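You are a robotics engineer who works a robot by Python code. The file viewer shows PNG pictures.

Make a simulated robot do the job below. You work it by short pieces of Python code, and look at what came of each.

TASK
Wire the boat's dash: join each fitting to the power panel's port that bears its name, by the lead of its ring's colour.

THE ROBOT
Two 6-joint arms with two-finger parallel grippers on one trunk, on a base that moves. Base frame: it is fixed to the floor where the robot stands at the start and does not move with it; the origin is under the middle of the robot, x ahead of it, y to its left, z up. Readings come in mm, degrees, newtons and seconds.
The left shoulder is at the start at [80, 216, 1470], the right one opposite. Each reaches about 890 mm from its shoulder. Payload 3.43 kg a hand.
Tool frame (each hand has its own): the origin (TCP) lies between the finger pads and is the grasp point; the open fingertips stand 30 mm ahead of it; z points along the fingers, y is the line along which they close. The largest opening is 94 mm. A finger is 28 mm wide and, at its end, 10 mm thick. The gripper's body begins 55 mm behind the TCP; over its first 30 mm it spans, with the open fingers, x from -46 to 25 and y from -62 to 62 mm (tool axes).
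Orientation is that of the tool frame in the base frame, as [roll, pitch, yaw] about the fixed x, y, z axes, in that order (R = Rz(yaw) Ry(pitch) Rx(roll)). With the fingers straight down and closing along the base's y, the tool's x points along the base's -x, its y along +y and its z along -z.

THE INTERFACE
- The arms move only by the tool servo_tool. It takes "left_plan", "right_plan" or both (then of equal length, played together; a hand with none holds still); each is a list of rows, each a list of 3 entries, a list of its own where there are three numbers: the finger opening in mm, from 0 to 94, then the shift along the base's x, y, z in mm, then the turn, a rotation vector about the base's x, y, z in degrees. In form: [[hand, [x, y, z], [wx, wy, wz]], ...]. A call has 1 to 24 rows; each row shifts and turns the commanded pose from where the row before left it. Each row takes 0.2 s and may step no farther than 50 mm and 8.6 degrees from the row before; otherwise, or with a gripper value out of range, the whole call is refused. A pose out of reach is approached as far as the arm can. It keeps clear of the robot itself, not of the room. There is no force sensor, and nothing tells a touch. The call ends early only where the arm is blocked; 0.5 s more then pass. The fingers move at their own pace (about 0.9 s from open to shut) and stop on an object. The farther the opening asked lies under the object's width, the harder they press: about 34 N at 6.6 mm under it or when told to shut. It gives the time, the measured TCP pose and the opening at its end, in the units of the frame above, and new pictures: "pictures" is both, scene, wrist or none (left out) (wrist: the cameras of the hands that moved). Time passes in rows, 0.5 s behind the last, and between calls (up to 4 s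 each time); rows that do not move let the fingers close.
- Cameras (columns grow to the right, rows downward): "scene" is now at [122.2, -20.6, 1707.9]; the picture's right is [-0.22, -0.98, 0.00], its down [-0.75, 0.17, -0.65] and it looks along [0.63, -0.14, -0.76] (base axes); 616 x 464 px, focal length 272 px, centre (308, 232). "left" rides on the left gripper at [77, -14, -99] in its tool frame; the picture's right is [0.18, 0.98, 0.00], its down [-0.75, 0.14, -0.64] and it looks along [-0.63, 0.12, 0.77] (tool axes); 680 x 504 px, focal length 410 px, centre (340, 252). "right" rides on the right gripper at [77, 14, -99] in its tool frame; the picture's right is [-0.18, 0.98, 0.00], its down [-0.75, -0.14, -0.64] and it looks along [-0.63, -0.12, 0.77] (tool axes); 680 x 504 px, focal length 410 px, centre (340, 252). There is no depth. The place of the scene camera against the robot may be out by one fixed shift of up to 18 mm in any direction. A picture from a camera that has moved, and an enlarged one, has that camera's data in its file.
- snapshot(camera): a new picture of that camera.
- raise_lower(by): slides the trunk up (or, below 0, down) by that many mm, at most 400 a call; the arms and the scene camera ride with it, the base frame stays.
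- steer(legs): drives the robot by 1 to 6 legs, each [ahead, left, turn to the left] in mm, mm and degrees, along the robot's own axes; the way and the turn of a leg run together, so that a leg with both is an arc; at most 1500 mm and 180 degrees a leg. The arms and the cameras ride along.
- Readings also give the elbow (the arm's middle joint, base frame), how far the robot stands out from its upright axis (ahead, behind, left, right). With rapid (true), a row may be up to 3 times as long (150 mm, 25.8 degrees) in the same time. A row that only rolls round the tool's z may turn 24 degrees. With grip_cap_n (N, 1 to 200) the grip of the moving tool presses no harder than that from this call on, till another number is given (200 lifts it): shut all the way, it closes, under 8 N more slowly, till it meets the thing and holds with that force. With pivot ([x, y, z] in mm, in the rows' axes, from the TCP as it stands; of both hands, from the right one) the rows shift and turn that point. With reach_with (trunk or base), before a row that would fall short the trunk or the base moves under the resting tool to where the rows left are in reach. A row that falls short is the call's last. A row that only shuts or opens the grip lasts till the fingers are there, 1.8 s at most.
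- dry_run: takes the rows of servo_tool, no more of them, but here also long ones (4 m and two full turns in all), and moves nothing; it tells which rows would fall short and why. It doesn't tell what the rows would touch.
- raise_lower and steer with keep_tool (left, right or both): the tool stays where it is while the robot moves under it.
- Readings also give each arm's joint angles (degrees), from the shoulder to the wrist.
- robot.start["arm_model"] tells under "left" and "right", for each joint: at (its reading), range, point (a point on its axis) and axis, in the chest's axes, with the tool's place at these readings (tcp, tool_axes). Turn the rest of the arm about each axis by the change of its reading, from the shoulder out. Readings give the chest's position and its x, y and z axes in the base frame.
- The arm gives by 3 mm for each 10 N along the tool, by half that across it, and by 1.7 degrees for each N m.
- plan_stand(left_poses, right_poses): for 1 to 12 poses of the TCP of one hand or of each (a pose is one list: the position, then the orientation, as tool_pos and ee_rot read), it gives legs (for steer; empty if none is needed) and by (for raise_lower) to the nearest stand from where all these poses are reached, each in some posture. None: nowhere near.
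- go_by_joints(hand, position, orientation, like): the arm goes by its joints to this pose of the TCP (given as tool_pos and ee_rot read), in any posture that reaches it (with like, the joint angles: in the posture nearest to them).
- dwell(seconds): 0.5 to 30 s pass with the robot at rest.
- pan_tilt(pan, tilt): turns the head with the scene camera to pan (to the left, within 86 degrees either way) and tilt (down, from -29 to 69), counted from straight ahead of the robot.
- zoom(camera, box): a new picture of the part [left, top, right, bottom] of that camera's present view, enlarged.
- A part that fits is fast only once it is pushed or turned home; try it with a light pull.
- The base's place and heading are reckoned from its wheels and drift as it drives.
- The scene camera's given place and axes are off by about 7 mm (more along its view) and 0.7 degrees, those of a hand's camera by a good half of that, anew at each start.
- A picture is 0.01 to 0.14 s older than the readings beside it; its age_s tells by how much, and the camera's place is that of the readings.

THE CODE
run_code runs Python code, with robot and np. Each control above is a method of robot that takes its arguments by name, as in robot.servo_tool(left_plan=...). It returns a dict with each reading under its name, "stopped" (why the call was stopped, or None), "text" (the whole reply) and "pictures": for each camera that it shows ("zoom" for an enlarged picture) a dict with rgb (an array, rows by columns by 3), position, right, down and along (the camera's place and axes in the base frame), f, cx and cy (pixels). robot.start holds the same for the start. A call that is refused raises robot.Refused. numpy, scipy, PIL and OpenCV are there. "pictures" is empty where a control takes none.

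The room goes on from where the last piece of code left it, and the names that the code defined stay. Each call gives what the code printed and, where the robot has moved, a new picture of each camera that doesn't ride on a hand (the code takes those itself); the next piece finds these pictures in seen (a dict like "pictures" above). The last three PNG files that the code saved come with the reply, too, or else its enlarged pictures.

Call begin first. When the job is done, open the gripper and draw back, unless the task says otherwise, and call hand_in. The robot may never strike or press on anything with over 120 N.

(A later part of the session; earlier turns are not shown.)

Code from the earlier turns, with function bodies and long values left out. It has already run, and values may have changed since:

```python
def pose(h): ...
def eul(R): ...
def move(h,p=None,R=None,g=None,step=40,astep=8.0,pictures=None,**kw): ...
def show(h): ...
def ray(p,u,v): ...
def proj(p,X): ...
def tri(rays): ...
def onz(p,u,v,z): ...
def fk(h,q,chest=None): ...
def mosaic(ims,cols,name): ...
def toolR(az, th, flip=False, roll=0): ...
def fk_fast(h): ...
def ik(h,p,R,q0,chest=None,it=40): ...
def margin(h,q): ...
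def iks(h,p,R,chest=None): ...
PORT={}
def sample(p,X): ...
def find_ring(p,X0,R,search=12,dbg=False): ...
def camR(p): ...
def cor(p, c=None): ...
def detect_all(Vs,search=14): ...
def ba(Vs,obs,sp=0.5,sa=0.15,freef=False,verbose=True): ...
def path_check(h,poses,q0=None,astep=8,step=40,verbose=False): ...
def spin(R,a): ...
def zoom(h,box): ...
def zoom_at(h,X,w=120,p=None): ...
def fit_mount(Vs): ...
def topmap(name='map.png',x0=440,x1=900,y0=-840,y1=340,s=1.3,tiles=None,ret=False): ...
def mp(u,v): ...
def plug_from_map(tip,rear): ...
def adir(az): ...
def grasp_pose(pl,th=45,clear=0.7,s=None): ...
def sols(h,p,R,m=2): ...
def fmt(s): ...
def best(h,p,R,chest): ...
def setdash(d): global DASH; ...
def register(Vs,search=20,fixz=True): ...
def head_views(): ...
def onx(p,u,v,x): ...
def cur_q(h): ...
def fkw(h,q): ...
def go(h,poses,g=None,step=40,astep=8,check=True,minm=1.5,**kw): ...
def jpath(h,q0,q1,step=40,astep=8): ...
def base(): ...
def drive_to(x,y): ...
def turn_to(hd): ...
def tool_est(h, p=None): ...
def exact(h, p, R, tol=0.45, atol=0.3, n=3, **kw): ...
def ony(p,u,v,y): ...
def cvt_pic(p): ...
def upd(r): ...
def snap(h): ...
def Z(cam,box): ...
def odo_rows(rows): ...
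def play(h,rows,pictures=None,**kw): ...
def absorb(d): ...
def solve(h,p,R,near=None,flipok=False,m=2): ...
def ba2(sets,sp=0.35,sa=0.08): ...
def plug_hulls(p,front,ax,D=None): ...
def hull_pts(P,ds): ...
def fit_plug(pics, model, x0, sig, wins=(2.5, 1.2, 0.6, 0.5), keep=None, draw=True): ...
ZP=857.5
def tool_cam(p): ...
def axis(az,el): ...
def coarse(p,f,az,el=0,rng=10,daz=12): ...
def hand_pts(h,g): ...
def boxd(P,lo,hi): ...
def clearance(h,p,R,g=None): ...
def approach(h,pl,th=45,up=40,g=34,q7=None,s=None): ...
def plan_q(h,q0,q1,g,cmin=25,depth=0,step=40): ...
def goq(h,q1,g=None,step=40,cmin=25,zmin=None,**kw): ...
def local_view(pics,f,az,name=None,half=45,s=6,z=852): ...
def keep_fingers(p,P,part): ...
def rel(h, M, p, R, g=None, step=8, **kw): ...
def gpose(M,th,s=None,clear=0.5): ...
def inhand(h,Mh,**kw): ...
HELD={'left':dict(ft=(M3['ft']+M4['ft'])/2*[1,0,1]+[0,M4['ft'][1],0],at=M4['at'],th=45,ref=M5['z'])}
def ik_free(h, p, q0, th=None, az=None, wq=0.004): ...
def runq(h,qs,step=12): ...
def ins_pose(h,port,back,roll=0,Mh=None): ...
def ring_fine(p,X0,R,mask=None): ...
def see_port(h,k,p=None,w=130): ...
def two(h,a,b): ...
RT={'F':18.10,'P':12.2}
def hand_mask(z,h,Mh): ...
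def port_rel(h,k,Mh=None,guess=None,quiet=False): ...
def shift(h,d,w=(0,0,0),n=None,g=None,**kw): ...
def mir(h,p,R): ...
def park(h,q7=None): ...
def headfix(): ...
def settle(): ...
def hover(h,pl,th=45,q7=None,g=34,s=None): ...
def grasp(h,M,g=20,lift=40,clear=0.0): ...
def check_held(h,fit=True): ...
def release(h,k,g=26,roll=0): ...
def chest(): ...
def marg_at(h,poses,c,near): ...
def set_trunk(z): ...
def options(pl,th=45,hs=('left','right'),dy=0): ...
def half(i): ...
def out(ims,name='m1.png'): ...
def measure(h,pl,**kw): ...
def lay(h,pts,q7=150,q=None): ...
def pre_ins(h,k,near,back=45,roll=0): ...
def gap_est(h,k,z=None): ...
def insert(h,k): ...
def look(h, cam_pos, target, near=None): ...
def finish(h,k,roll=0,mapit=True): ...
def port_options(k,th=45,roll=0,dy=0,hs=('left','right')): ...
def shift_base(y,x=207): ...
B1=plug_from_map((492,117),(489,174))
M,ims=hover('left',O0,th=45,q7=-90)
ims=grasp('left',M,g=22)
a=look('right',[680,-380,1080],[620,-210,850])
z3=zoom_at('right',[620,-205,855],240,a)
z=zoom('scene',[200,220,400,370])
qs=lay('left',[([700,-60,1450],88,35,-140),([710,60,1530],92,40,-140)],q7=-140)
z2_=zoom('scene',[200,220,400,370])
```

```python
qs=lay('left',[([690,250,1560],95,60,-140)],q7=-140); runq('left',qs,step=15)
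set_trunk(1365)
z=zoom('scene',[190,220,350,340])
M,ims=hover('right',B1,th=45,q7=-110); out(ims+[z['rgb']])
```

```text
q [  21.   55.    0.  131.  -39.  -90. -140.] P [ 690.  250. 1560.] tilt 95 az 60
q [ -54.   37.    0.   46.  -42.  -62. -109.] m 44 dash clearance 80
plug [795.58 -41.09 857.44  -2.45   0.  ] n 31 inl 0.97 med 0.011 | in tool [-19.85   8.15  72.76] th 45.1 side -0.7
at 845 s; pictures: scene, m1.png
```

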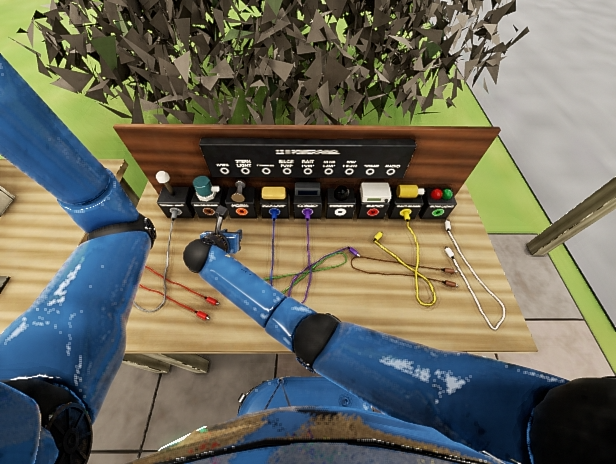

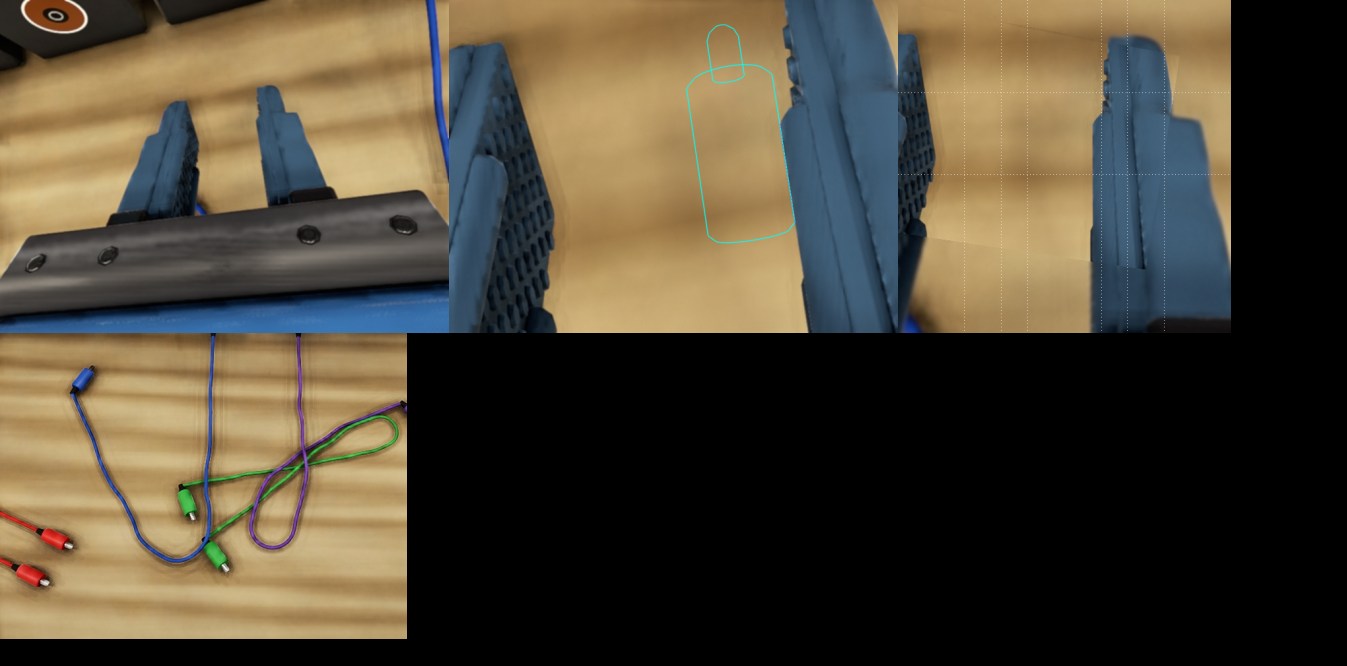

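```python
def plug_from(p,tip,rear):
    a=onz(p,*tip,ZP); b=onz(p,*rear,ZP); d=(a-b)/np.linalg.norm(a-b); c=(a+b)/2
    print('len',round(np.linalg.norm(a-b),1)); return dict(front=c+d*(23.75-9.5),az=np.degrees(np.arctan2(d[1],d[0])))
B1=plug_from(z,(143,51),(110,91)); print(B1,options(B1))
M,ims=hover('right',B1,th=45,q7=-100); out(ims)
```

```text
len 44.8
{'front': array([805.1 ,   5.85, 857.5 ]), 'az': np.float64(-27.73767088087039)} {('left', 1330): (32, 132), ('left', 1360): (37, 129), ('left', 1390): (40, 126), ('left', 1420): (43, 122), ('left', 1450): (45, 118), ('left', 1480): (40, 114)}
Traceback (most recent call last):
  File "code107", line 6, in <module>
    M,ims=hover('right',B1,th=45,q7=-100); out(ims)
          ~~~~~^^^^^^^^^^^^^^^^^^^^^^^^^^
  File "code79", line 4, in hover
    M=approach(h,pl,th=th,g=g,q7=q7,s=s); lv=local_view([M['pic'],M['z']],M['front'],M['az'],s=5.6)
  File "code63", line 30, in approach
    qg=solve(h,p,R,near,m=1)
  File "code58", line 8, in solve
    if not s: raise Exception('no ik')
              ^^^^^^^^^^^^^^^^^^^^^^^^
Exception: no ik
at 845 s; pictures: none, as the robot has not moved
```

```python
park('right',-100)
qs=lay('left',[([700,150,1530],95,50,-140)],q7=-140); runq('left',qs,step=15)
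shift_base(-130); print(options(B1))
M,ims=hover('right',B1,th=45,q7=-110); out(ims)
```

```text
q [   7.   56.    0.  137.  -43.  -95. -140.] P [ 700.  150. 1530.] tilt 95 az 50
base [ 207.94 -125.11    0.29] None
register 20 [-0.43  0.79  0.   -0.08] rms 0.08171948020640776
base [ 207.43 -127.52    0.34]
{('left', 1330): (18, 150), ('left', 1360): (20, 148), ('left', 1390): (22, 146), ('left', 1420): (24, 143), ('left', 1450): (26, 140), ('left', 1480): (29, 136), ('right', 1330): (26, -99), ('right', 1360): (22, -94), ('right', 1390): (15, -88)}
q [-50.  38.   0.  45. -45. -76. -93.] m 39 dash clearance 57
STOPPED None ['right hand out of reach, approached as far as the arm can: row 24 (row 24: the arm would meet the other arm; short by 7.0 mm and 1.0 degrees)']
STOPPED None ['right hand out of reach, approached as far as the arm can: row 1 (row 1: the arm would meet the other arm; short by 20.0 mm and 1.0 degrees)']
t: 864.8
left_tool_pos: [564.1, 387.7, 1528.4]
left_ee_rot: [83.6, -41.2, 149.0]
left_finger_gap: 13.6
left_joint angles: [7.2, 55.7, 0.0, 137.4, -42.7, -94.8, -140.3]
left_elbow: [482.6, 226.9, 1192.3]
right_tool_pos: [677.2, 93.4, 1016.5]
right_ee_rot: [-177.3, -43.2, -30.5]
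right_finger_gap: 34.5
right_joint angles: [-45.9, 34.7, 0.0, 75.6, -42.3, -96.2, -110.2]
right_elbow: [355.3, -85.6, 1091.7]
right hand out of reach, approached as far as the arm can: row 1 (row 1: the arm would meet the other arm; short by 20.0 mm and 1.0 degrees)
right joints allow a turn about the tool's z of: [280.0, -60.0]
trunk travel left (down, up): [-699.0, 141.0]
robot x, y, heading: [108.5, -59.5, 4.8]
stands out: [622.0, 383.0, 445.0, 375.0]
chest position: [108.1, -60.1, 1367.8]
chest axes: [[0.9965, 0.0834, -0.0003], [-0.0834, 0.9965, 0.0], [0.0003, 0.0, 1.0]]
head pan, tilt: [0.0, 56.1]
plug [804.03   7.9  860.48 -26.32   0.33] n 147 inl 0.99 med 0.023 | in tool [-111.53  -27.37  113.44] th 43.1 side -6.7
at 865 s; pictures: scene, m1.png
```

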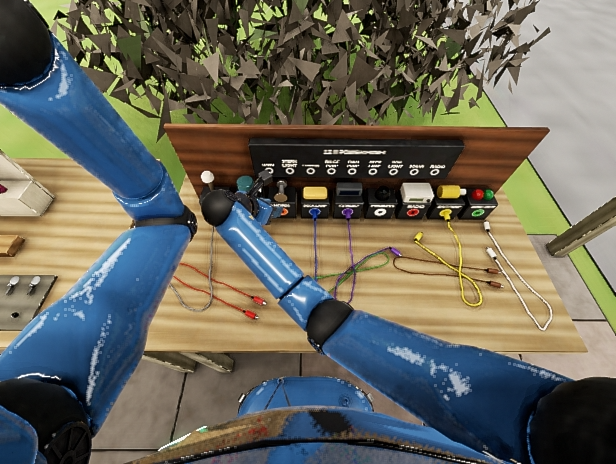

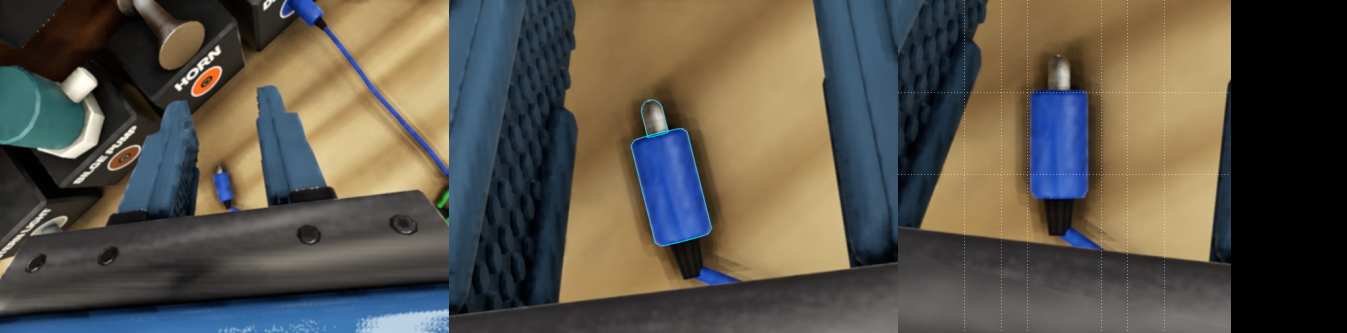

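```python
_play=play
def play(h,rows,**kw):
    r=_play(h,rows,**kw)
    if r['stopped'] or 'out of reach' in r['text']: raise Exception('move fell short')
    return r
q=cur_q('left'); q[0]=48; q[1]=60; q[3]=135; print(fkw('left',q)[0]); runq('left',[q],step=15)
B1=dict(front=np.array([804,7.9,ZP]),az=-26.3)
M,ims=hover('right',B1,th=45,q7=-110); out(ims)
```

```text
[ 472.78  504.68 1557.37]
q [-50.  37.   0.  47. -45. -76. -95.] m 39 dash clearance 58
plug [802.83   7.92 857.93 -26.2   -0.16] n 141 inl 0.97 med 0.017 | in tool [-21.37   0.52  68.33] th 44.9 side 0.3
at 872 s; pictures: scene, m1.png
```

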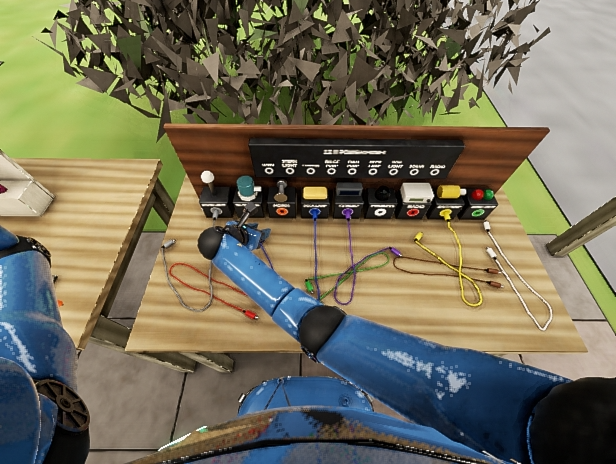

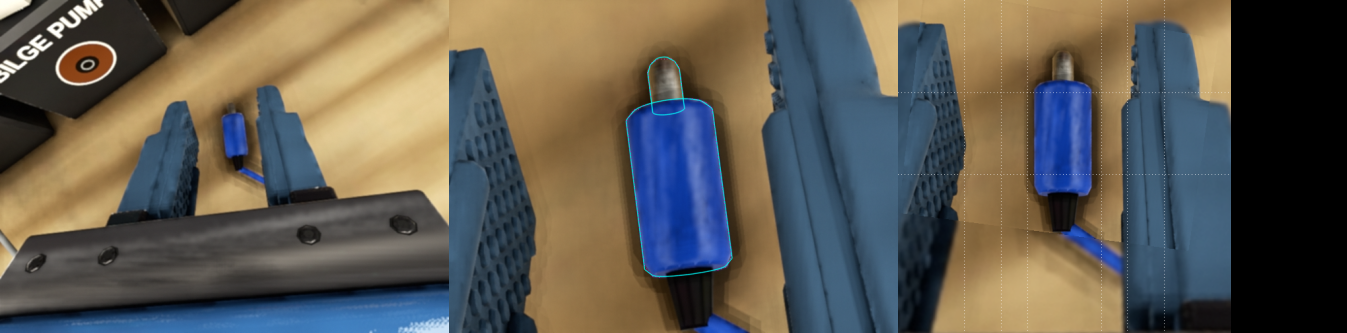

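```python
ims=grasp('right',M,g=22)
qs=lay('right',[([760,-20,1000],45,-10,-115),([770,-150,1080],47,0,-150)],q7=-150); runq('right',qs,step=12)
shift_base(-262)
runq('right',[pre_ins('right','P5',cur_q('right'),back=40)])
a=snap('right'); im=check_held('right'); dd=two('right','P5','P6'); out(ims+[a['rgb'],im,dd[0]['z']['rgb']])
```

```text
plug [804.68   8.99 857.89 -26.17  -0.48] n 141 inl 0.96 med 0.022 | in tool [-3.32 -1.17 51.24] th 45.6 side -0.2
plug [803.07  10.32 858.12 -26.18  -0.07] n 124 inl 0.93 med 0.023 | in tool [ 6.49  0.57 40.26] th 45.1 side -0.2
plug [803.9   10.02 858.12 -26.25  -1.08] n 85 inl 0.92 med 0.038 | in tool [ 6.9   0.09 39.75] th 46.4 side -0.2
gap 13.4 13.4 held [ 6.7   0.09 40.  ] fwd/up [ 33.02 -23.55]
q [ -46.   23.    0.   91.  -36.  -86. -115.] P [ 760.  -20. 1000.] tilt 45 az -10
q [ -30.   15.    0.  119.  -22.  -91. -150.] P [ 770. -150. 1080.] tilt 47 az 0
base [ 209.01 -264.66    0.31] None
register 16 [ 0.28 -1.19  0.01  0.09] rms 0.06504170200828029
base [ 208.66 -262.02    0.23]
pre [ -21.   20.    0.  105.  -15.  -81. -163.] 9 end [ -19.   27.    0.   94.  -14.  -77. -163.] 9
P5 [0.   0.02 0.37] Ry 12.077 Rz 12.12 116 0.034 true Ry 12.118
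P6 [0.   0.23 0.61] Ry 12.016 Rz 12.001 79 0.035 true Ry 12.057
scale 1.0033548930248892
at 892 s; pictures: scene, m1.png
```

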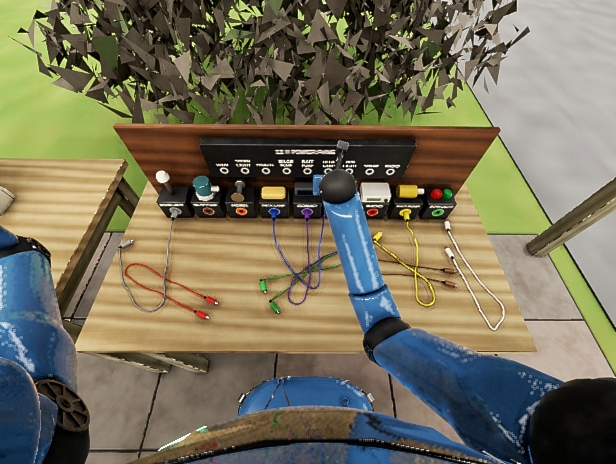

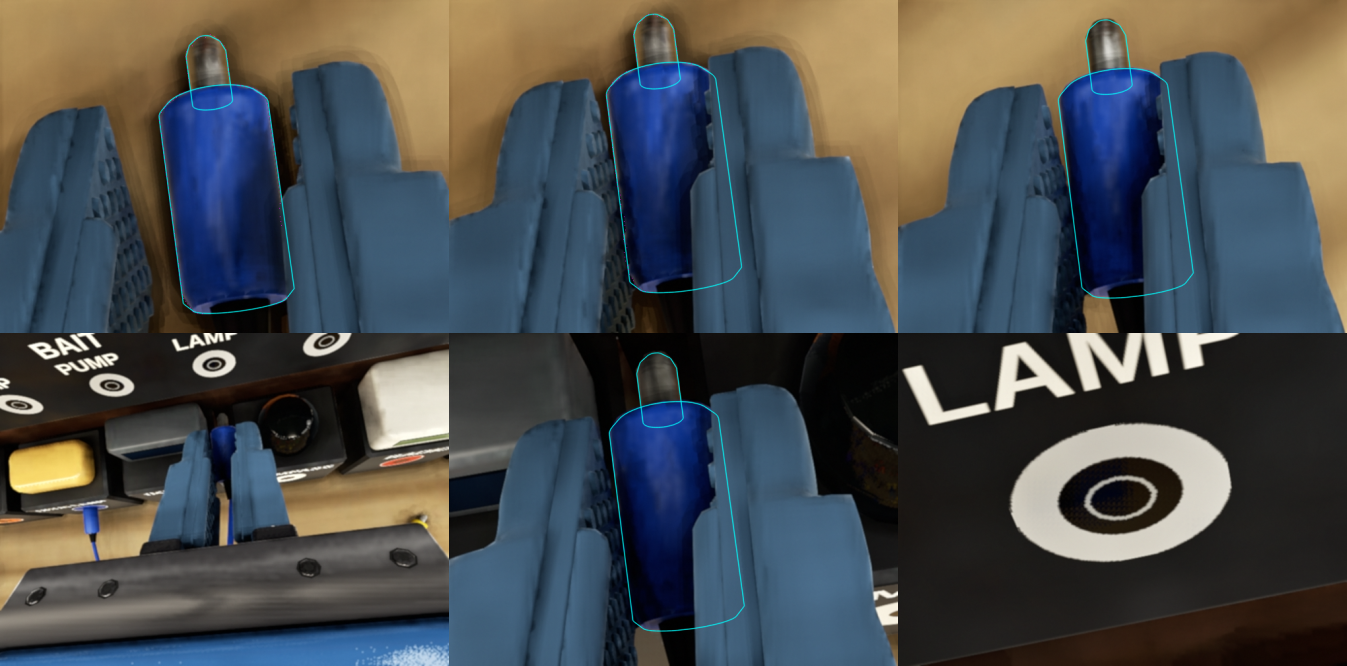

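```python
dd=two('right','P5','P4'); de=two('right','P5','P3')
RT['P']=float(np.mean([d[0]['Ry']*np.linalg.norm(PORT['P5']-PORT[k])/np.linalg.norm(d[0]['X']-d[1]['X']) for d,k in ((dd,'P4'),(de,'P3'))])); print(RT)
ok,ims=insert('right','P5'); print(ok); out(ims)
```

```text
P5 [0.   0.02 0.38] Ry 12.078 Rz 12.119 116 0.034 true Ry 12.044
P4 [0.   0.2  0.08] Ry 12.15 Rz 12.158 116 0.034 true Ry 12.116
scale 0.9971697134937383
P5 [0.   0.02 0.38] Ry 12.078 Rz 12.12 116 0.034 true Ry 12.007
P3 [ 0.    0.75 -0.2 ] Ry 12.251 Rz 12.217 91 0.036 true Ry 12.179
scale 0.9941429182454182
{'F': 18.1, 'P': 12.025431498807054}
P5 port-plug [39.03  0.95 -1.42] port dev [-0.54  0.4   0.65] n 115 rms 0.033 Rz/Ry 1.004 axis az/el -0.1 0.3
P5 port-plug [20.18  0.54 -0.81] port dev [ 0.16  1.25 -0.23] n 115 rms 0.033 Rz/Ry 1.008 axis az/el -0.2 0.2
P5 port-plug [12.52 -0.74 -0.59] port dev [ 0.52  0.46 -0.17] n 101 rms 0.03 Rz/Ry 1.008 axis az/el -0.2 0.3
P5 port-plug [11.99  0.06  0.12] port dev [-0.17 -0.49 -0.32] n 100 rms 0.031 Rz/Ry 1.012 axis az/el -0.1 0.1
gaps: entering 6.4 pushed 7.9 pulled 8.6
False
at 901 s; pictures: scene, m1.png
```

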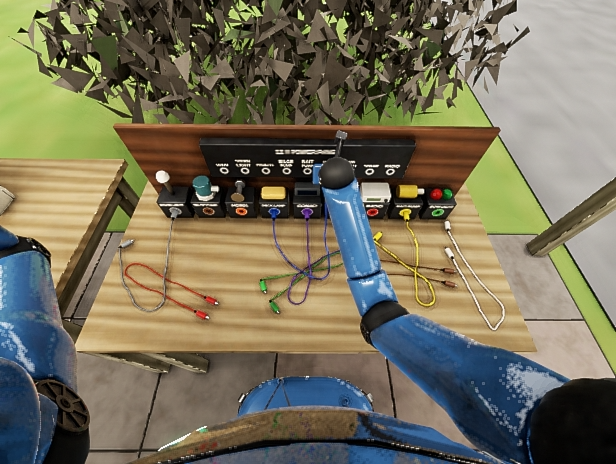

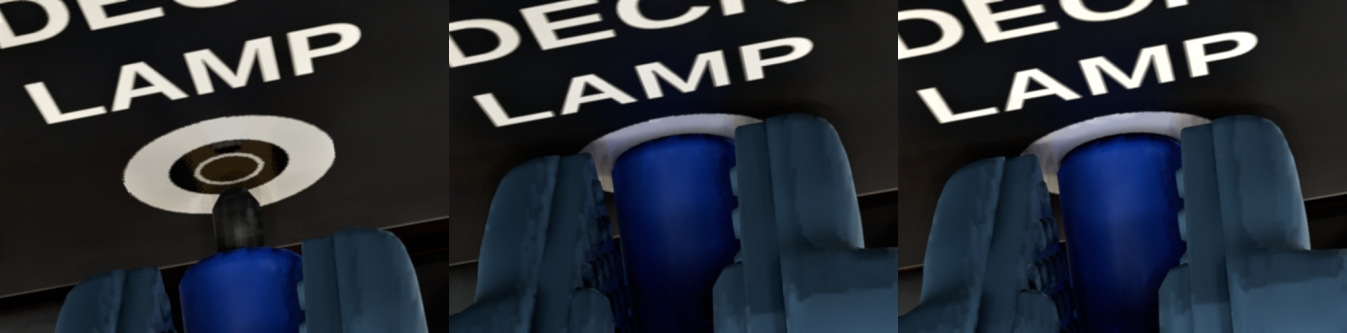

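```python
RT['P']=12.08
def gap_est(h,k,z=None,hi=11):
    Mh=HELD[h]
    if z is None: z=zoom_at(h,PORT[k],140)
    tp,tR=tool_cam(z); f=tp+tR@Mh['ft']; mask=hand_mask(z,h,None); R=RT[k[0]]; A=np.linspace(0,2*np.pi,120,endpoint=False); U=np.c_[0*A,np.cos(A),np.sin(A)]; best=(-1e9,None)
    up=tR[:,0]-tR[:,2]; up[0]=0; up/=np.linalg.norm(up)
    for g in np.arange(-2,hi,0.1):
        c=f+[g,0,0]-0.5*up; ok=mask(proj(z,c+U*R))&(U@up>0.3)
        if ok.sum()<8: continue
        a=sample(z,c+U[ok]*(R-0.7)).min(-1); b=sample(z,c+U[ok]*(R+0.7)).min(-1); s=np.percentile(a-b,25)+0.3*np.mean(a-b)
        if s>best[0]: best=(s,g)
    return best[1],z
print(gap_est('right','P5')[0])
im=release('right','P5'); park('right'); out([im]); z=zoom('scene',[220,140,420,330])
```

```text
0.5000000000000022
at 909 s; pictures: scene, m1.png
```

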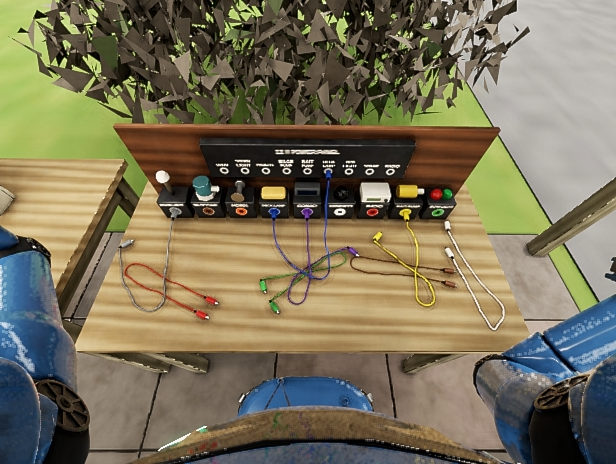

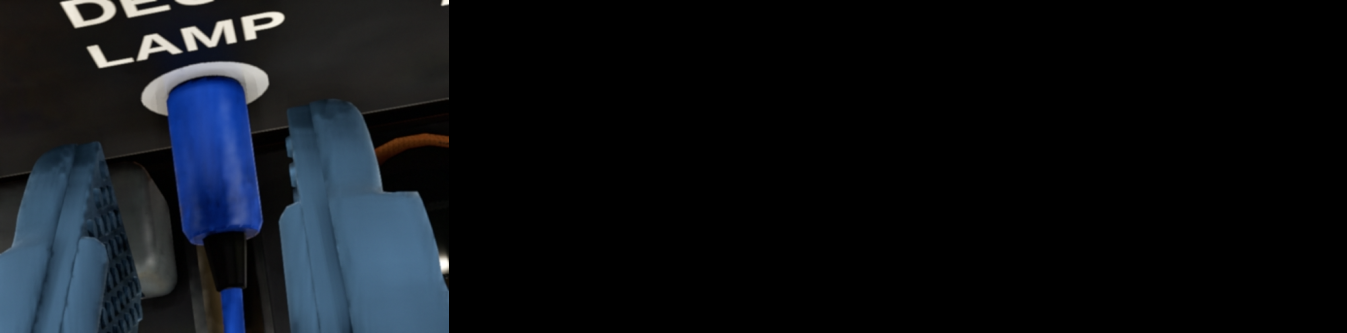

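```python
qs=lay('left',[([730,60,1530],95,40,-145)],q7=-145); runq('left',qs,step=15)
shift_base(-120); set_trunk(1400)
qs=lay('left',[([805,0,1515],92,None,-150)],q7=-150); runq('left',qs,step=12); upd(robot.dwell(seconds=3))
qs=lay('left',[([802,0,1485],90),([700,0,1380],80),([630,-10,1290],68),([600,-30,1190],58),([640,-42,1110],52,5),([715,-42,1010],47,0)],q7=-152)
qs.append(pre_ins('left','F2',qs[-1])); runq('left',qs)
a=snap('left'); im=check_held('left'); o=port_rel('left','F2'); out([a['rgb'],im,o['z']['rgb']])
```

```text
q [  -6.   56.    0.  137.  -45.  -94. -145.] P [ 730.   60. 1530.] tilt 95 az 40
base [ 205.65 -117.83    0.24] None
register 19 [-0.72  3.8   0.    0.08] rms 0.07323488894628837
base [ 206.33 -122.34    0.13]
q [ -20.   49.    0.  131.  -27.  -88. -150.] P [ 805.    0. 1515.] tilt 92 az 7
q [ -17.   45.    0.  134.  -16.  -89. -152.] P [ 802.   -0. 1485.] tilt 90 az 0
q [ -38.   30.    0.  142.  -63.  -97. -152.] P [ 700.   -0. 1380.] tilt 80 az 26
q [ -49.   21.    0.  142.  -80. -110. -152.] P [ 630.  -10. 1290.] tilt 68 az 38
q [ -54.    4.    0.  142.  -70. -110. -152.] P [ 601.  -30. 1189.] tilt 63 az 32
q [ -38.   -7.    0.  142.  -33.  -92. -152.] P [ 640.  -42. 1110.] tilt 52 az 5
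q [ -26.   -4.    0.  122.  -19.  -74. -152.] P [ 715.  -42. 1010.] tilt 47 az 0
pre [ -21.    5.    0.   95.  -18.  -58. -155.] 17 end [ -18.   13.    0.   84.  -16.  -55. -157.] 15
F2 port-plug [44.38 -0.86 -1.89] port dev [ 1.54  1.21 -0.2 ] n 119 rms 0.04 Rz/Ry 1.005 axis az/el 0.1 -0.0
at 945 s; pictures: scene, m1.png
```

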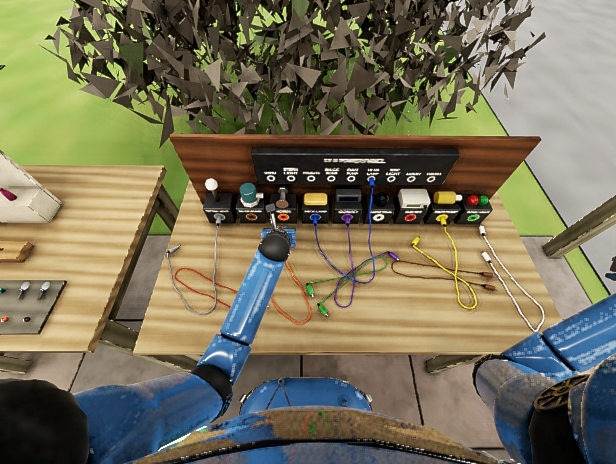

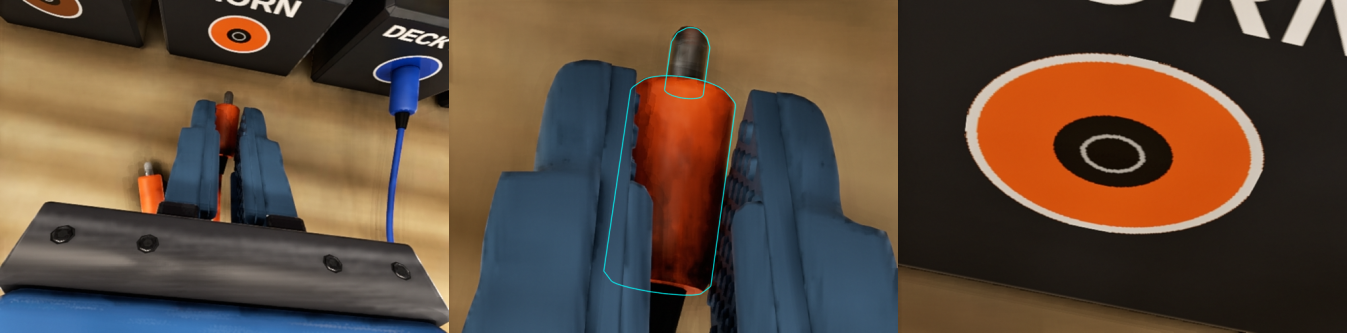

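```python
finish('left','F2')
```

```text
F2 port-plug [44.29 -0.83 -1.45] port dev [1.75 1.38 0.05] n 119 rms 0.041 Rz/Ry 1.005 axis az/el -0.1 0.1
F2 port-plug [21.    0.61 -0.66] port dev [ 1.51  1.33 -1.07] n 114 rms 0.034 Rz/Ry 1.007 axis az/el 0.0 0.1
F2 port-plug [12.2  -0.12 -0.33] port dev [ 1.98  1.92 -1.48] n 108 rms 0.034 Rz/Ry 1.005 axis az/el -0.1 0.2
gaps: entering 6.2 pushed 0.3 pulled 0.3
seated True
at 959 s; pictures: scene, m1.png, map.png
```

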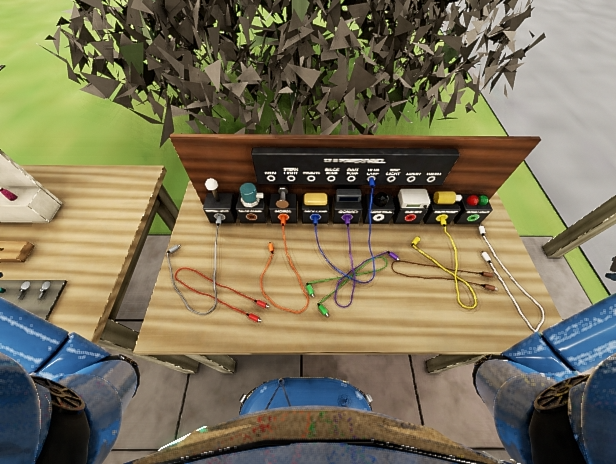

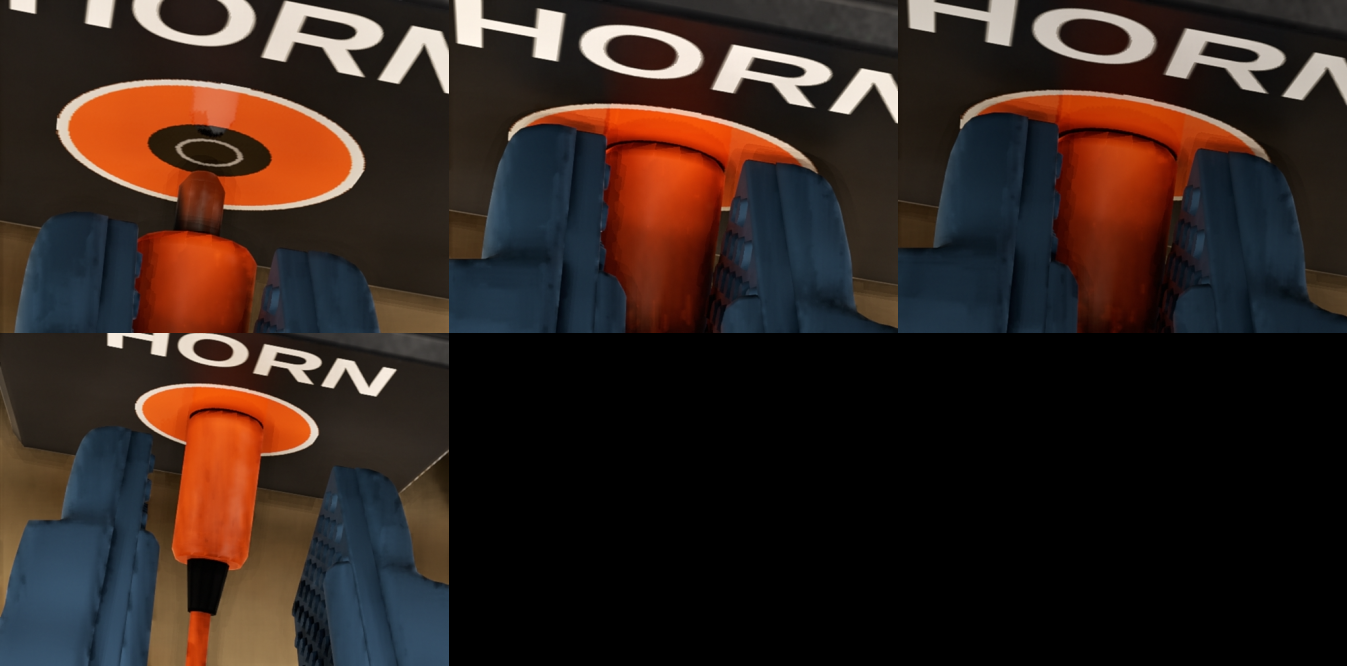

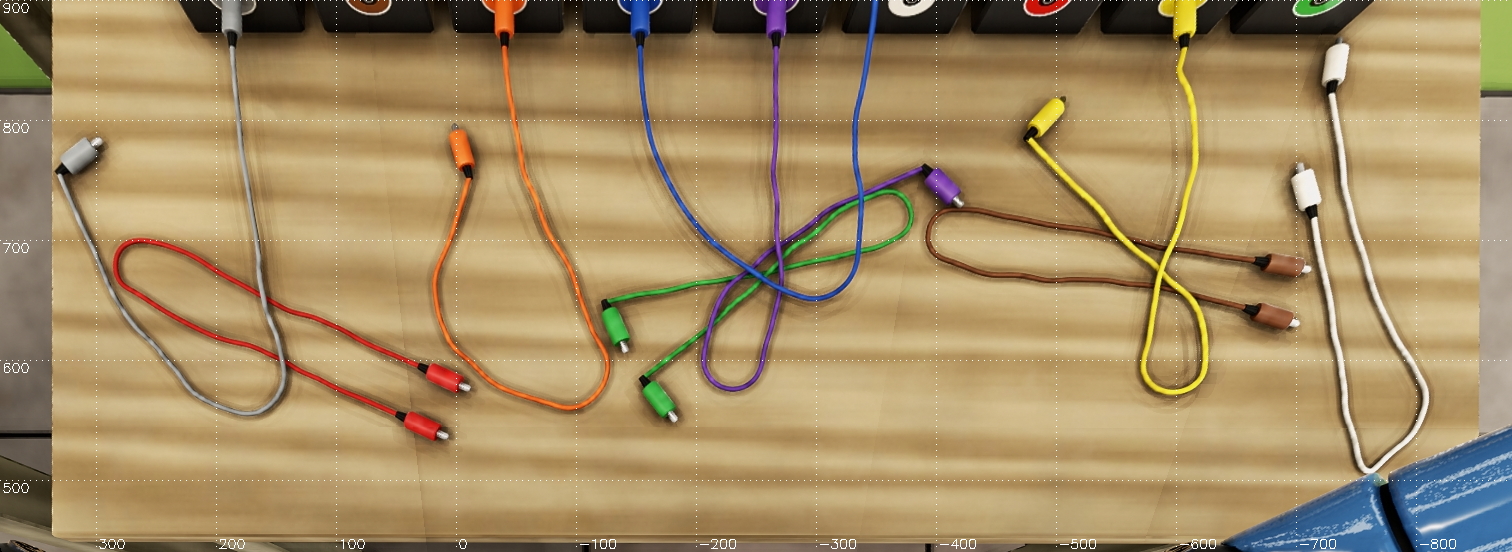

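```python
_hover=hover
def hover(h,pl,**kw):
    M,ims=_hover(h,pl,**kw); out(ims); return M,ims
O1=plug_from_map((455,124),(470,178)); print(O1,options(O1),port_options('P0'))
M,ims=hover('right',O1,th=45,q7=-140)
```

```text
{'front': array([787.9,  -1.6, 857.5]), 'az': np.float64(15.52411099675426)} {('left', 1330): (27, -140), ('left', 1360): (29, -138), ('left', 1390): (32, -135), ('left', 1420): (35, -131), ('left', 1450): (38, -128), ('left', 1480): (41, -123), ('right', 1330): (17, -151), ('right', 1360): (19, -149), ('right', 1390): (21, -147), ('right', 1420): (23, -144), ('right', 1450): (26, -140), ('right', 1480): (29, -135)} {('left', 1330): (2, -169), ('left', 1360): (3, -168), ('left', 1390): (3, -167), ('left', 1420): (4, -167), ('left', 1450): (5, -166), ('left', 1480): (6, -164), ('right', 1330): (24, -148), ('right', 1360): (25, -146), ('right', 1390): (27, -144), ('right', 1420): (30, -142), ('right', 1450): (32, -139), ('right', 1480): (28, -137)}
q [ -41.   13.    0.   78.  -23.  -52. -146.] m 26 dash clearance 79
plug [784.69  -0.23 859.22  16.34  -0.27] n 142 inl 0.98 med 0.015 | in tool [-21.62  -2.87  68.51] th 45.2 side -0.9
at 967 s; pictures: scene, m1.png
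```

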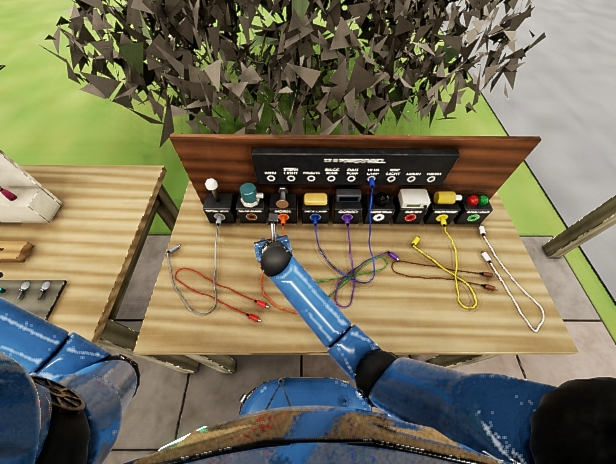

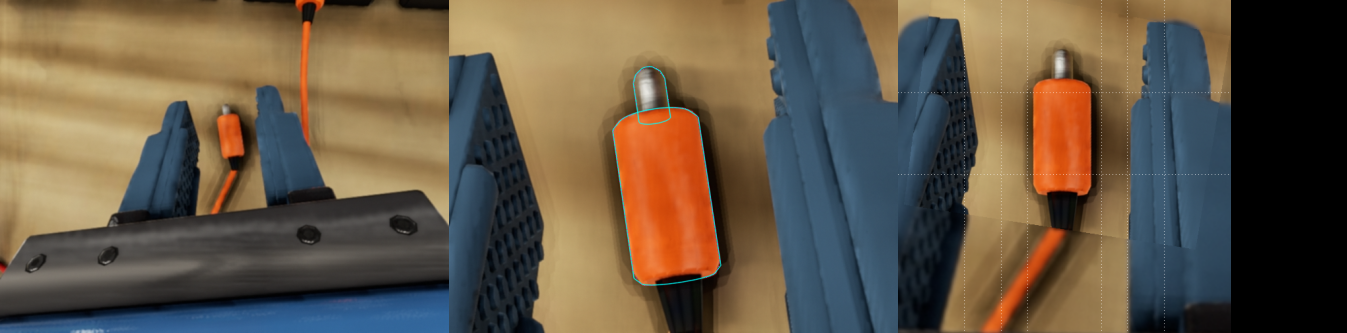

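```python
def to_port(h,k,back=40,roll=0):
    runq(h,[pre_ins(h,k,cur_q(h),back=back,roll=roll)]); a=snap(h); im=check_held(h); return [a['rgb'],im]
ims=grasp('right',M,g=22)
qs=lay('right',[([740,-5,1000],45,5,-145),([790,-11,1060],45,0,-144)],q7=-144); runq('right',qs,step=12)
ims+=to_port('right','P0'); out(ims,'m0.png')
finish('right','P0',mapit=False)
```

```text
plug [785.58  -0.14 858.13  16.35  -0.2 ] n 116 inl 0.91 med 0.019 | in tool [-2.61 -0.07 49.28] th 45.0 side 0.0
plug [784.63  -0.84 856.9   16.3    0.06] n 140 inl 0.89 med 0.028 | in tool [ 6.33 -0.3  39.87] th 44.9 side 0.2
plug [784.82  -1.13 857.79  17.32  -0.24] n 85 inl 0.92 med 0.058 | in tool [ 7.02 -0.05 39.43] th 45.3 side -0.8
gap 13.5 13.5 held [ 6.68 -0.05 39.65] fwd/up [ 32.76 -23.32]
q [ -46.   16.    0.   95.  -29.  -76. -145.] P [ 740.   -5. 1000.] tilt 45 az 5
q [ -42.   25.    0.   93.  -29.  -83. -144.] P [ 790.  -11. 1060.] tilt 45 az 0
pre [ -38.   32.    0.   79.  -27.  -75. -143.] 29 end [ -35.   39.    0.   68.  -26.  -69. -143.] 29
P0 port-plug [38.97 -0.14 -0.14] port dev [ 0.29  1.42 -0.16] n 117 rms 0.035 Rz/Ry 1.007 axis az/el -0.4 0.2
P0 port-plug [20.16 -0.93 -0.57] port dev [ 0.93  1.95 -0.66] n 115 rms 0.033 Rz/Ry 1.004 axis az/el -0.3 0.3
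P0 port-plug [12.45  0.56 -1.18] port dev [-0.93  0.78 -1.42] n 103 rms 0.033 Rz/Ry 1.007 axis az/el -0.3 0.3
P0 port-plug [12.12 -0.1  -0.38] port dev [ 1.66  2.85 -0.45] n 102 rms 0.031 Rz/Ry 1.008 axis az/el -0.3 0.3
gaps: entering 6.2 pushed 0.4 pulled 0.5
seated True
at 993 s; pictures: scene, m0.png, m1.png
```

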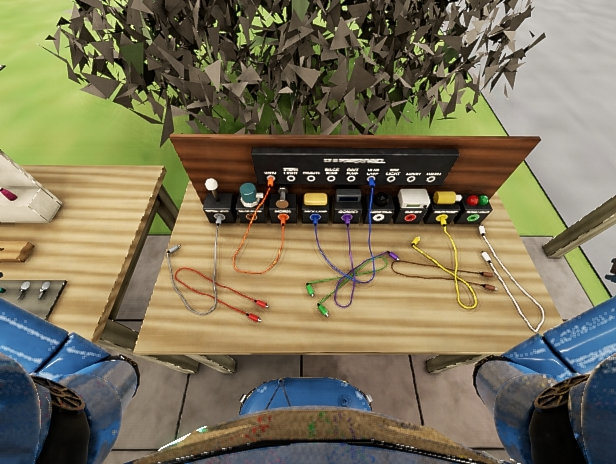

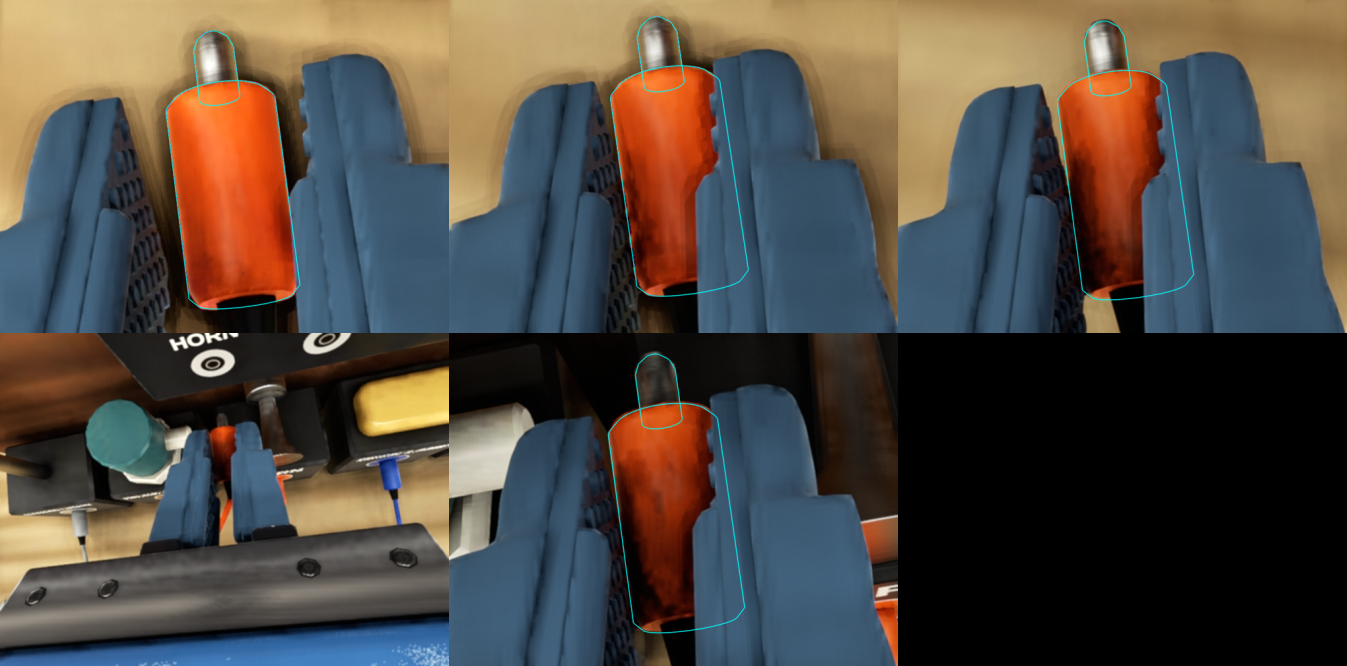

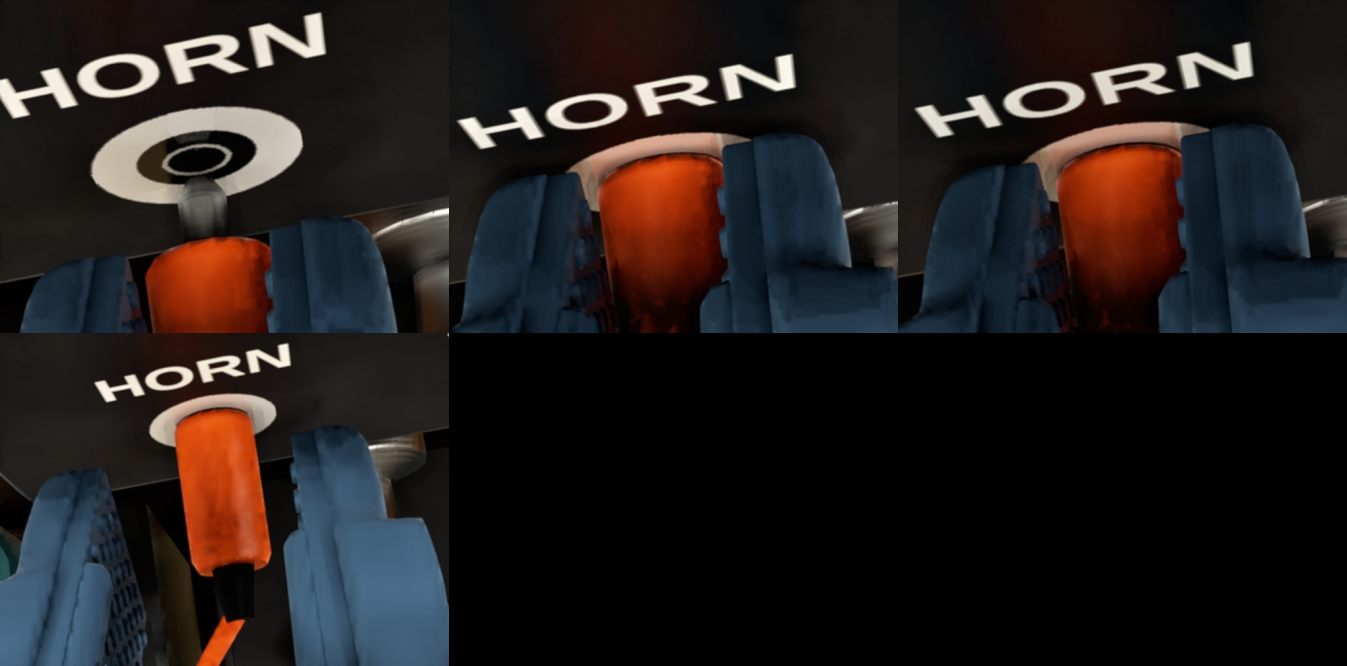

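```python
BR0=plug_from_map((1311,270),(1254,260)); BR1=plug_from_map((1300,324),(1244,309))
print(BR0,options(BR0)); print(BR1,options(BR1)); print(port_options('F1'))
M,ims=hover('right',BR1,th=45,q7=-110)
```

```text
{'front': array([ 676.7 , -702.79,  857.5 ]), 'az': np.float64(-99.95062668795153)} {('right', 1330): (20, -108), ('right', 1360): (23, -104), ('right', 1390): (27, -101), ('right', 1420): (31, -96), ('right', 1450): (31, -92), ('right', 1480): (25, -86)}
{'front': array([ 632.56, -693.76,  857.5 ]), 'az': np.float64(-104.99507912917596)} {('right', 1330): (16, -106), ('right', 1360): (19, -103), ('right', 1390): (23, -99), ('right', 1420): (27, -95), ('right', 1450): (31, -91), ('right', 1480): (31, -86)}
{('right', 1330): (27, -128), ('right', 1360): (22, -125), ('right', 1390): (16, -121), ('right', 1420): (3, -116)}
q [ 25.  12.   0.  79. -44. -84. -98.] m 31 dash clearance 140
plug [ 632.35 -691.98  859.57 -107.38   -0.1 ] n 141 inl 0.98 med 0.017 | in tool [-22.43  -0.15  66.83] th 45.0 side 2.3
at 996 s; pictures: scene, m1.png
```

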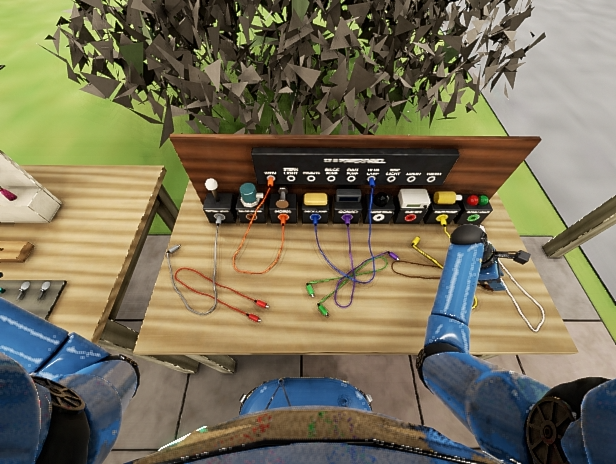

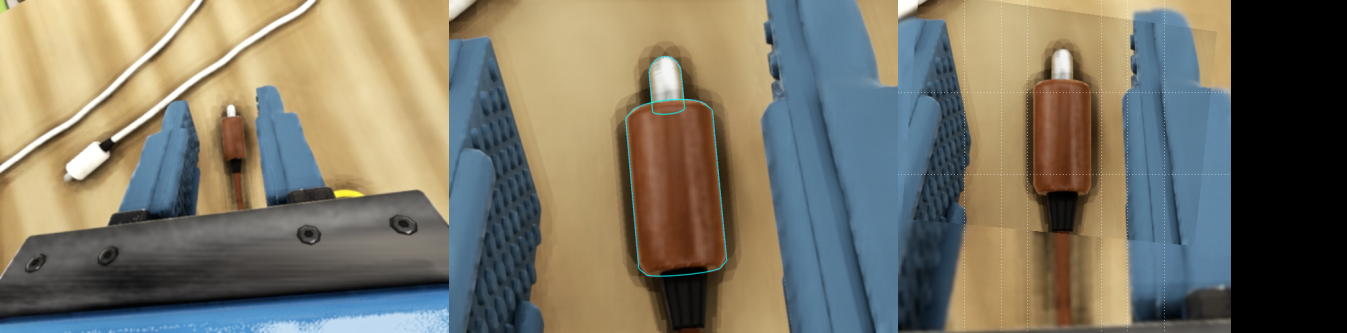

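```python
ims=grasp('right',M,g=22)
qs=lay('right',[([610,-820,950],48,-95,-110),([620,-980,1010],58,-85,-130),([650,-960,1200],72,-65,-145)],q7=-145)
runq('right',qs,step=12); z=zoom('scene',[370,200,570,350])
qs=lay('right',[([700,-800,1400],85,-45,-150),([720,-680,1540],92,-30,-150)],q7=-150)
runq('right',qs,step=14); upd(robot.dwell(seconds=1)); z2_=zoom('scene',[370,200,570,350]); out(ims+[z['rgb'],z2_['rgb']])
```

```text
plug [ 632.94 -691.45  857.48 -107.25   -0.03] n 123 inl 0.92 med 0.022 | in tool [-3.78  0.25 52.49] th 44.8 side 0.3
plug [ 632.25 -690.15  858.3  -107.39   -0.01] n 124 inl 0.95 med 0.015 | in tool [ 5.86  0.62 40.9 ] th 45.3 side -0.2
plug [ 633.18 -690.51  859.51 -106.97   -0.15] n 85 inl 0.88 med 0.066 | in tool [ 6.88 -0.08 40.07] th 45.5 side -0.6
gap 13.2 13.2 held [ 6.37 -0.08 40.49] fwd/up [ 33.13 -24.13]
q [  44.   19.    0.   81.  -38.  -70. -110.] P [ 610. -820.  950.] tilt 48 az -95
q [  56.   37.    0.   57.  -35.  -46. -130.] P [ 620. -980. 1010.] tilt 58 az -85
q [  58.   35.    0.   87.   -9.  -51. -145.] P [ 650. -960. 1200.] tilt 72 az -65
q [  50.   39.    0.  118.    5.  -72. -150.] P [ 700. -800. 1400.] tilt 85 az -45
q [  43.   54.    0.  127.   13.  -88. -150.] P [ 720. -680. 1540.] tilt 92 az -30
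at 1021 s; pictures: scene, m1.png
```

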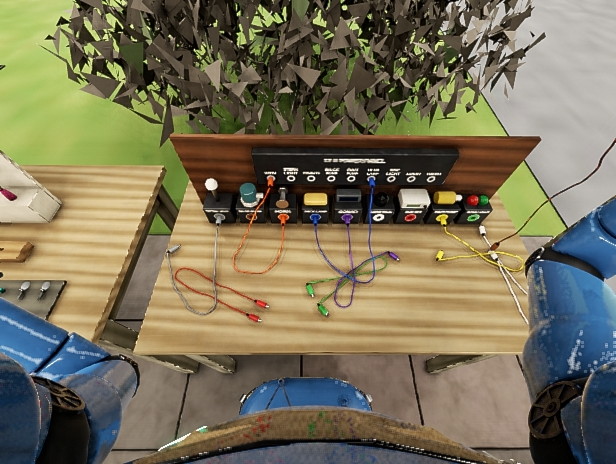

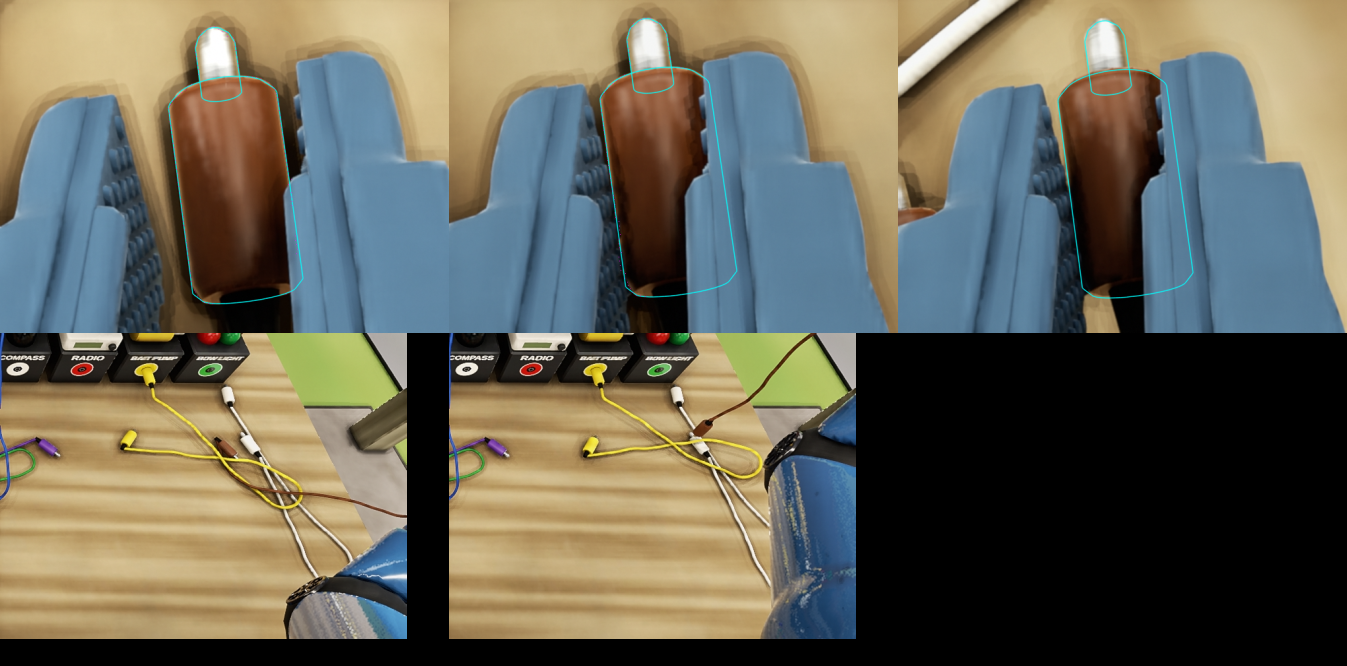

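```python
qs=lay('right',[([720,-450,1600],100,None,-145),([710,-100,1600],100,None,-140),([720,120,1590],98,None,-140),([790,130,1520],92,None,-140)],q7=-140)
runq('right',qs,step=15); upd(robot.dwell(seconds=4)); z=zoom('scene',[150,150,350,330])
```

```text
q [  18.   61.    0.  142.    8. -102. -145.] P [ 720. -450. 1600.] tilt 100 az -10
q [ -27.   59.    0.  135.    5.  -95. -140.] P [ 710. -100. 1600.] tilt 100 az 32
q [ -46.   61.    0.  109.    3.  -71. -140.] P [ 720.  120. 1590.] tilt 98 az 49
q [ -42.   57.    0.  100.    2.  -65. -140.] P [ 790.  130. 1520.] tilt 92 az 44
at 1043 s; pictures: scene, 1085_zoom.png
```

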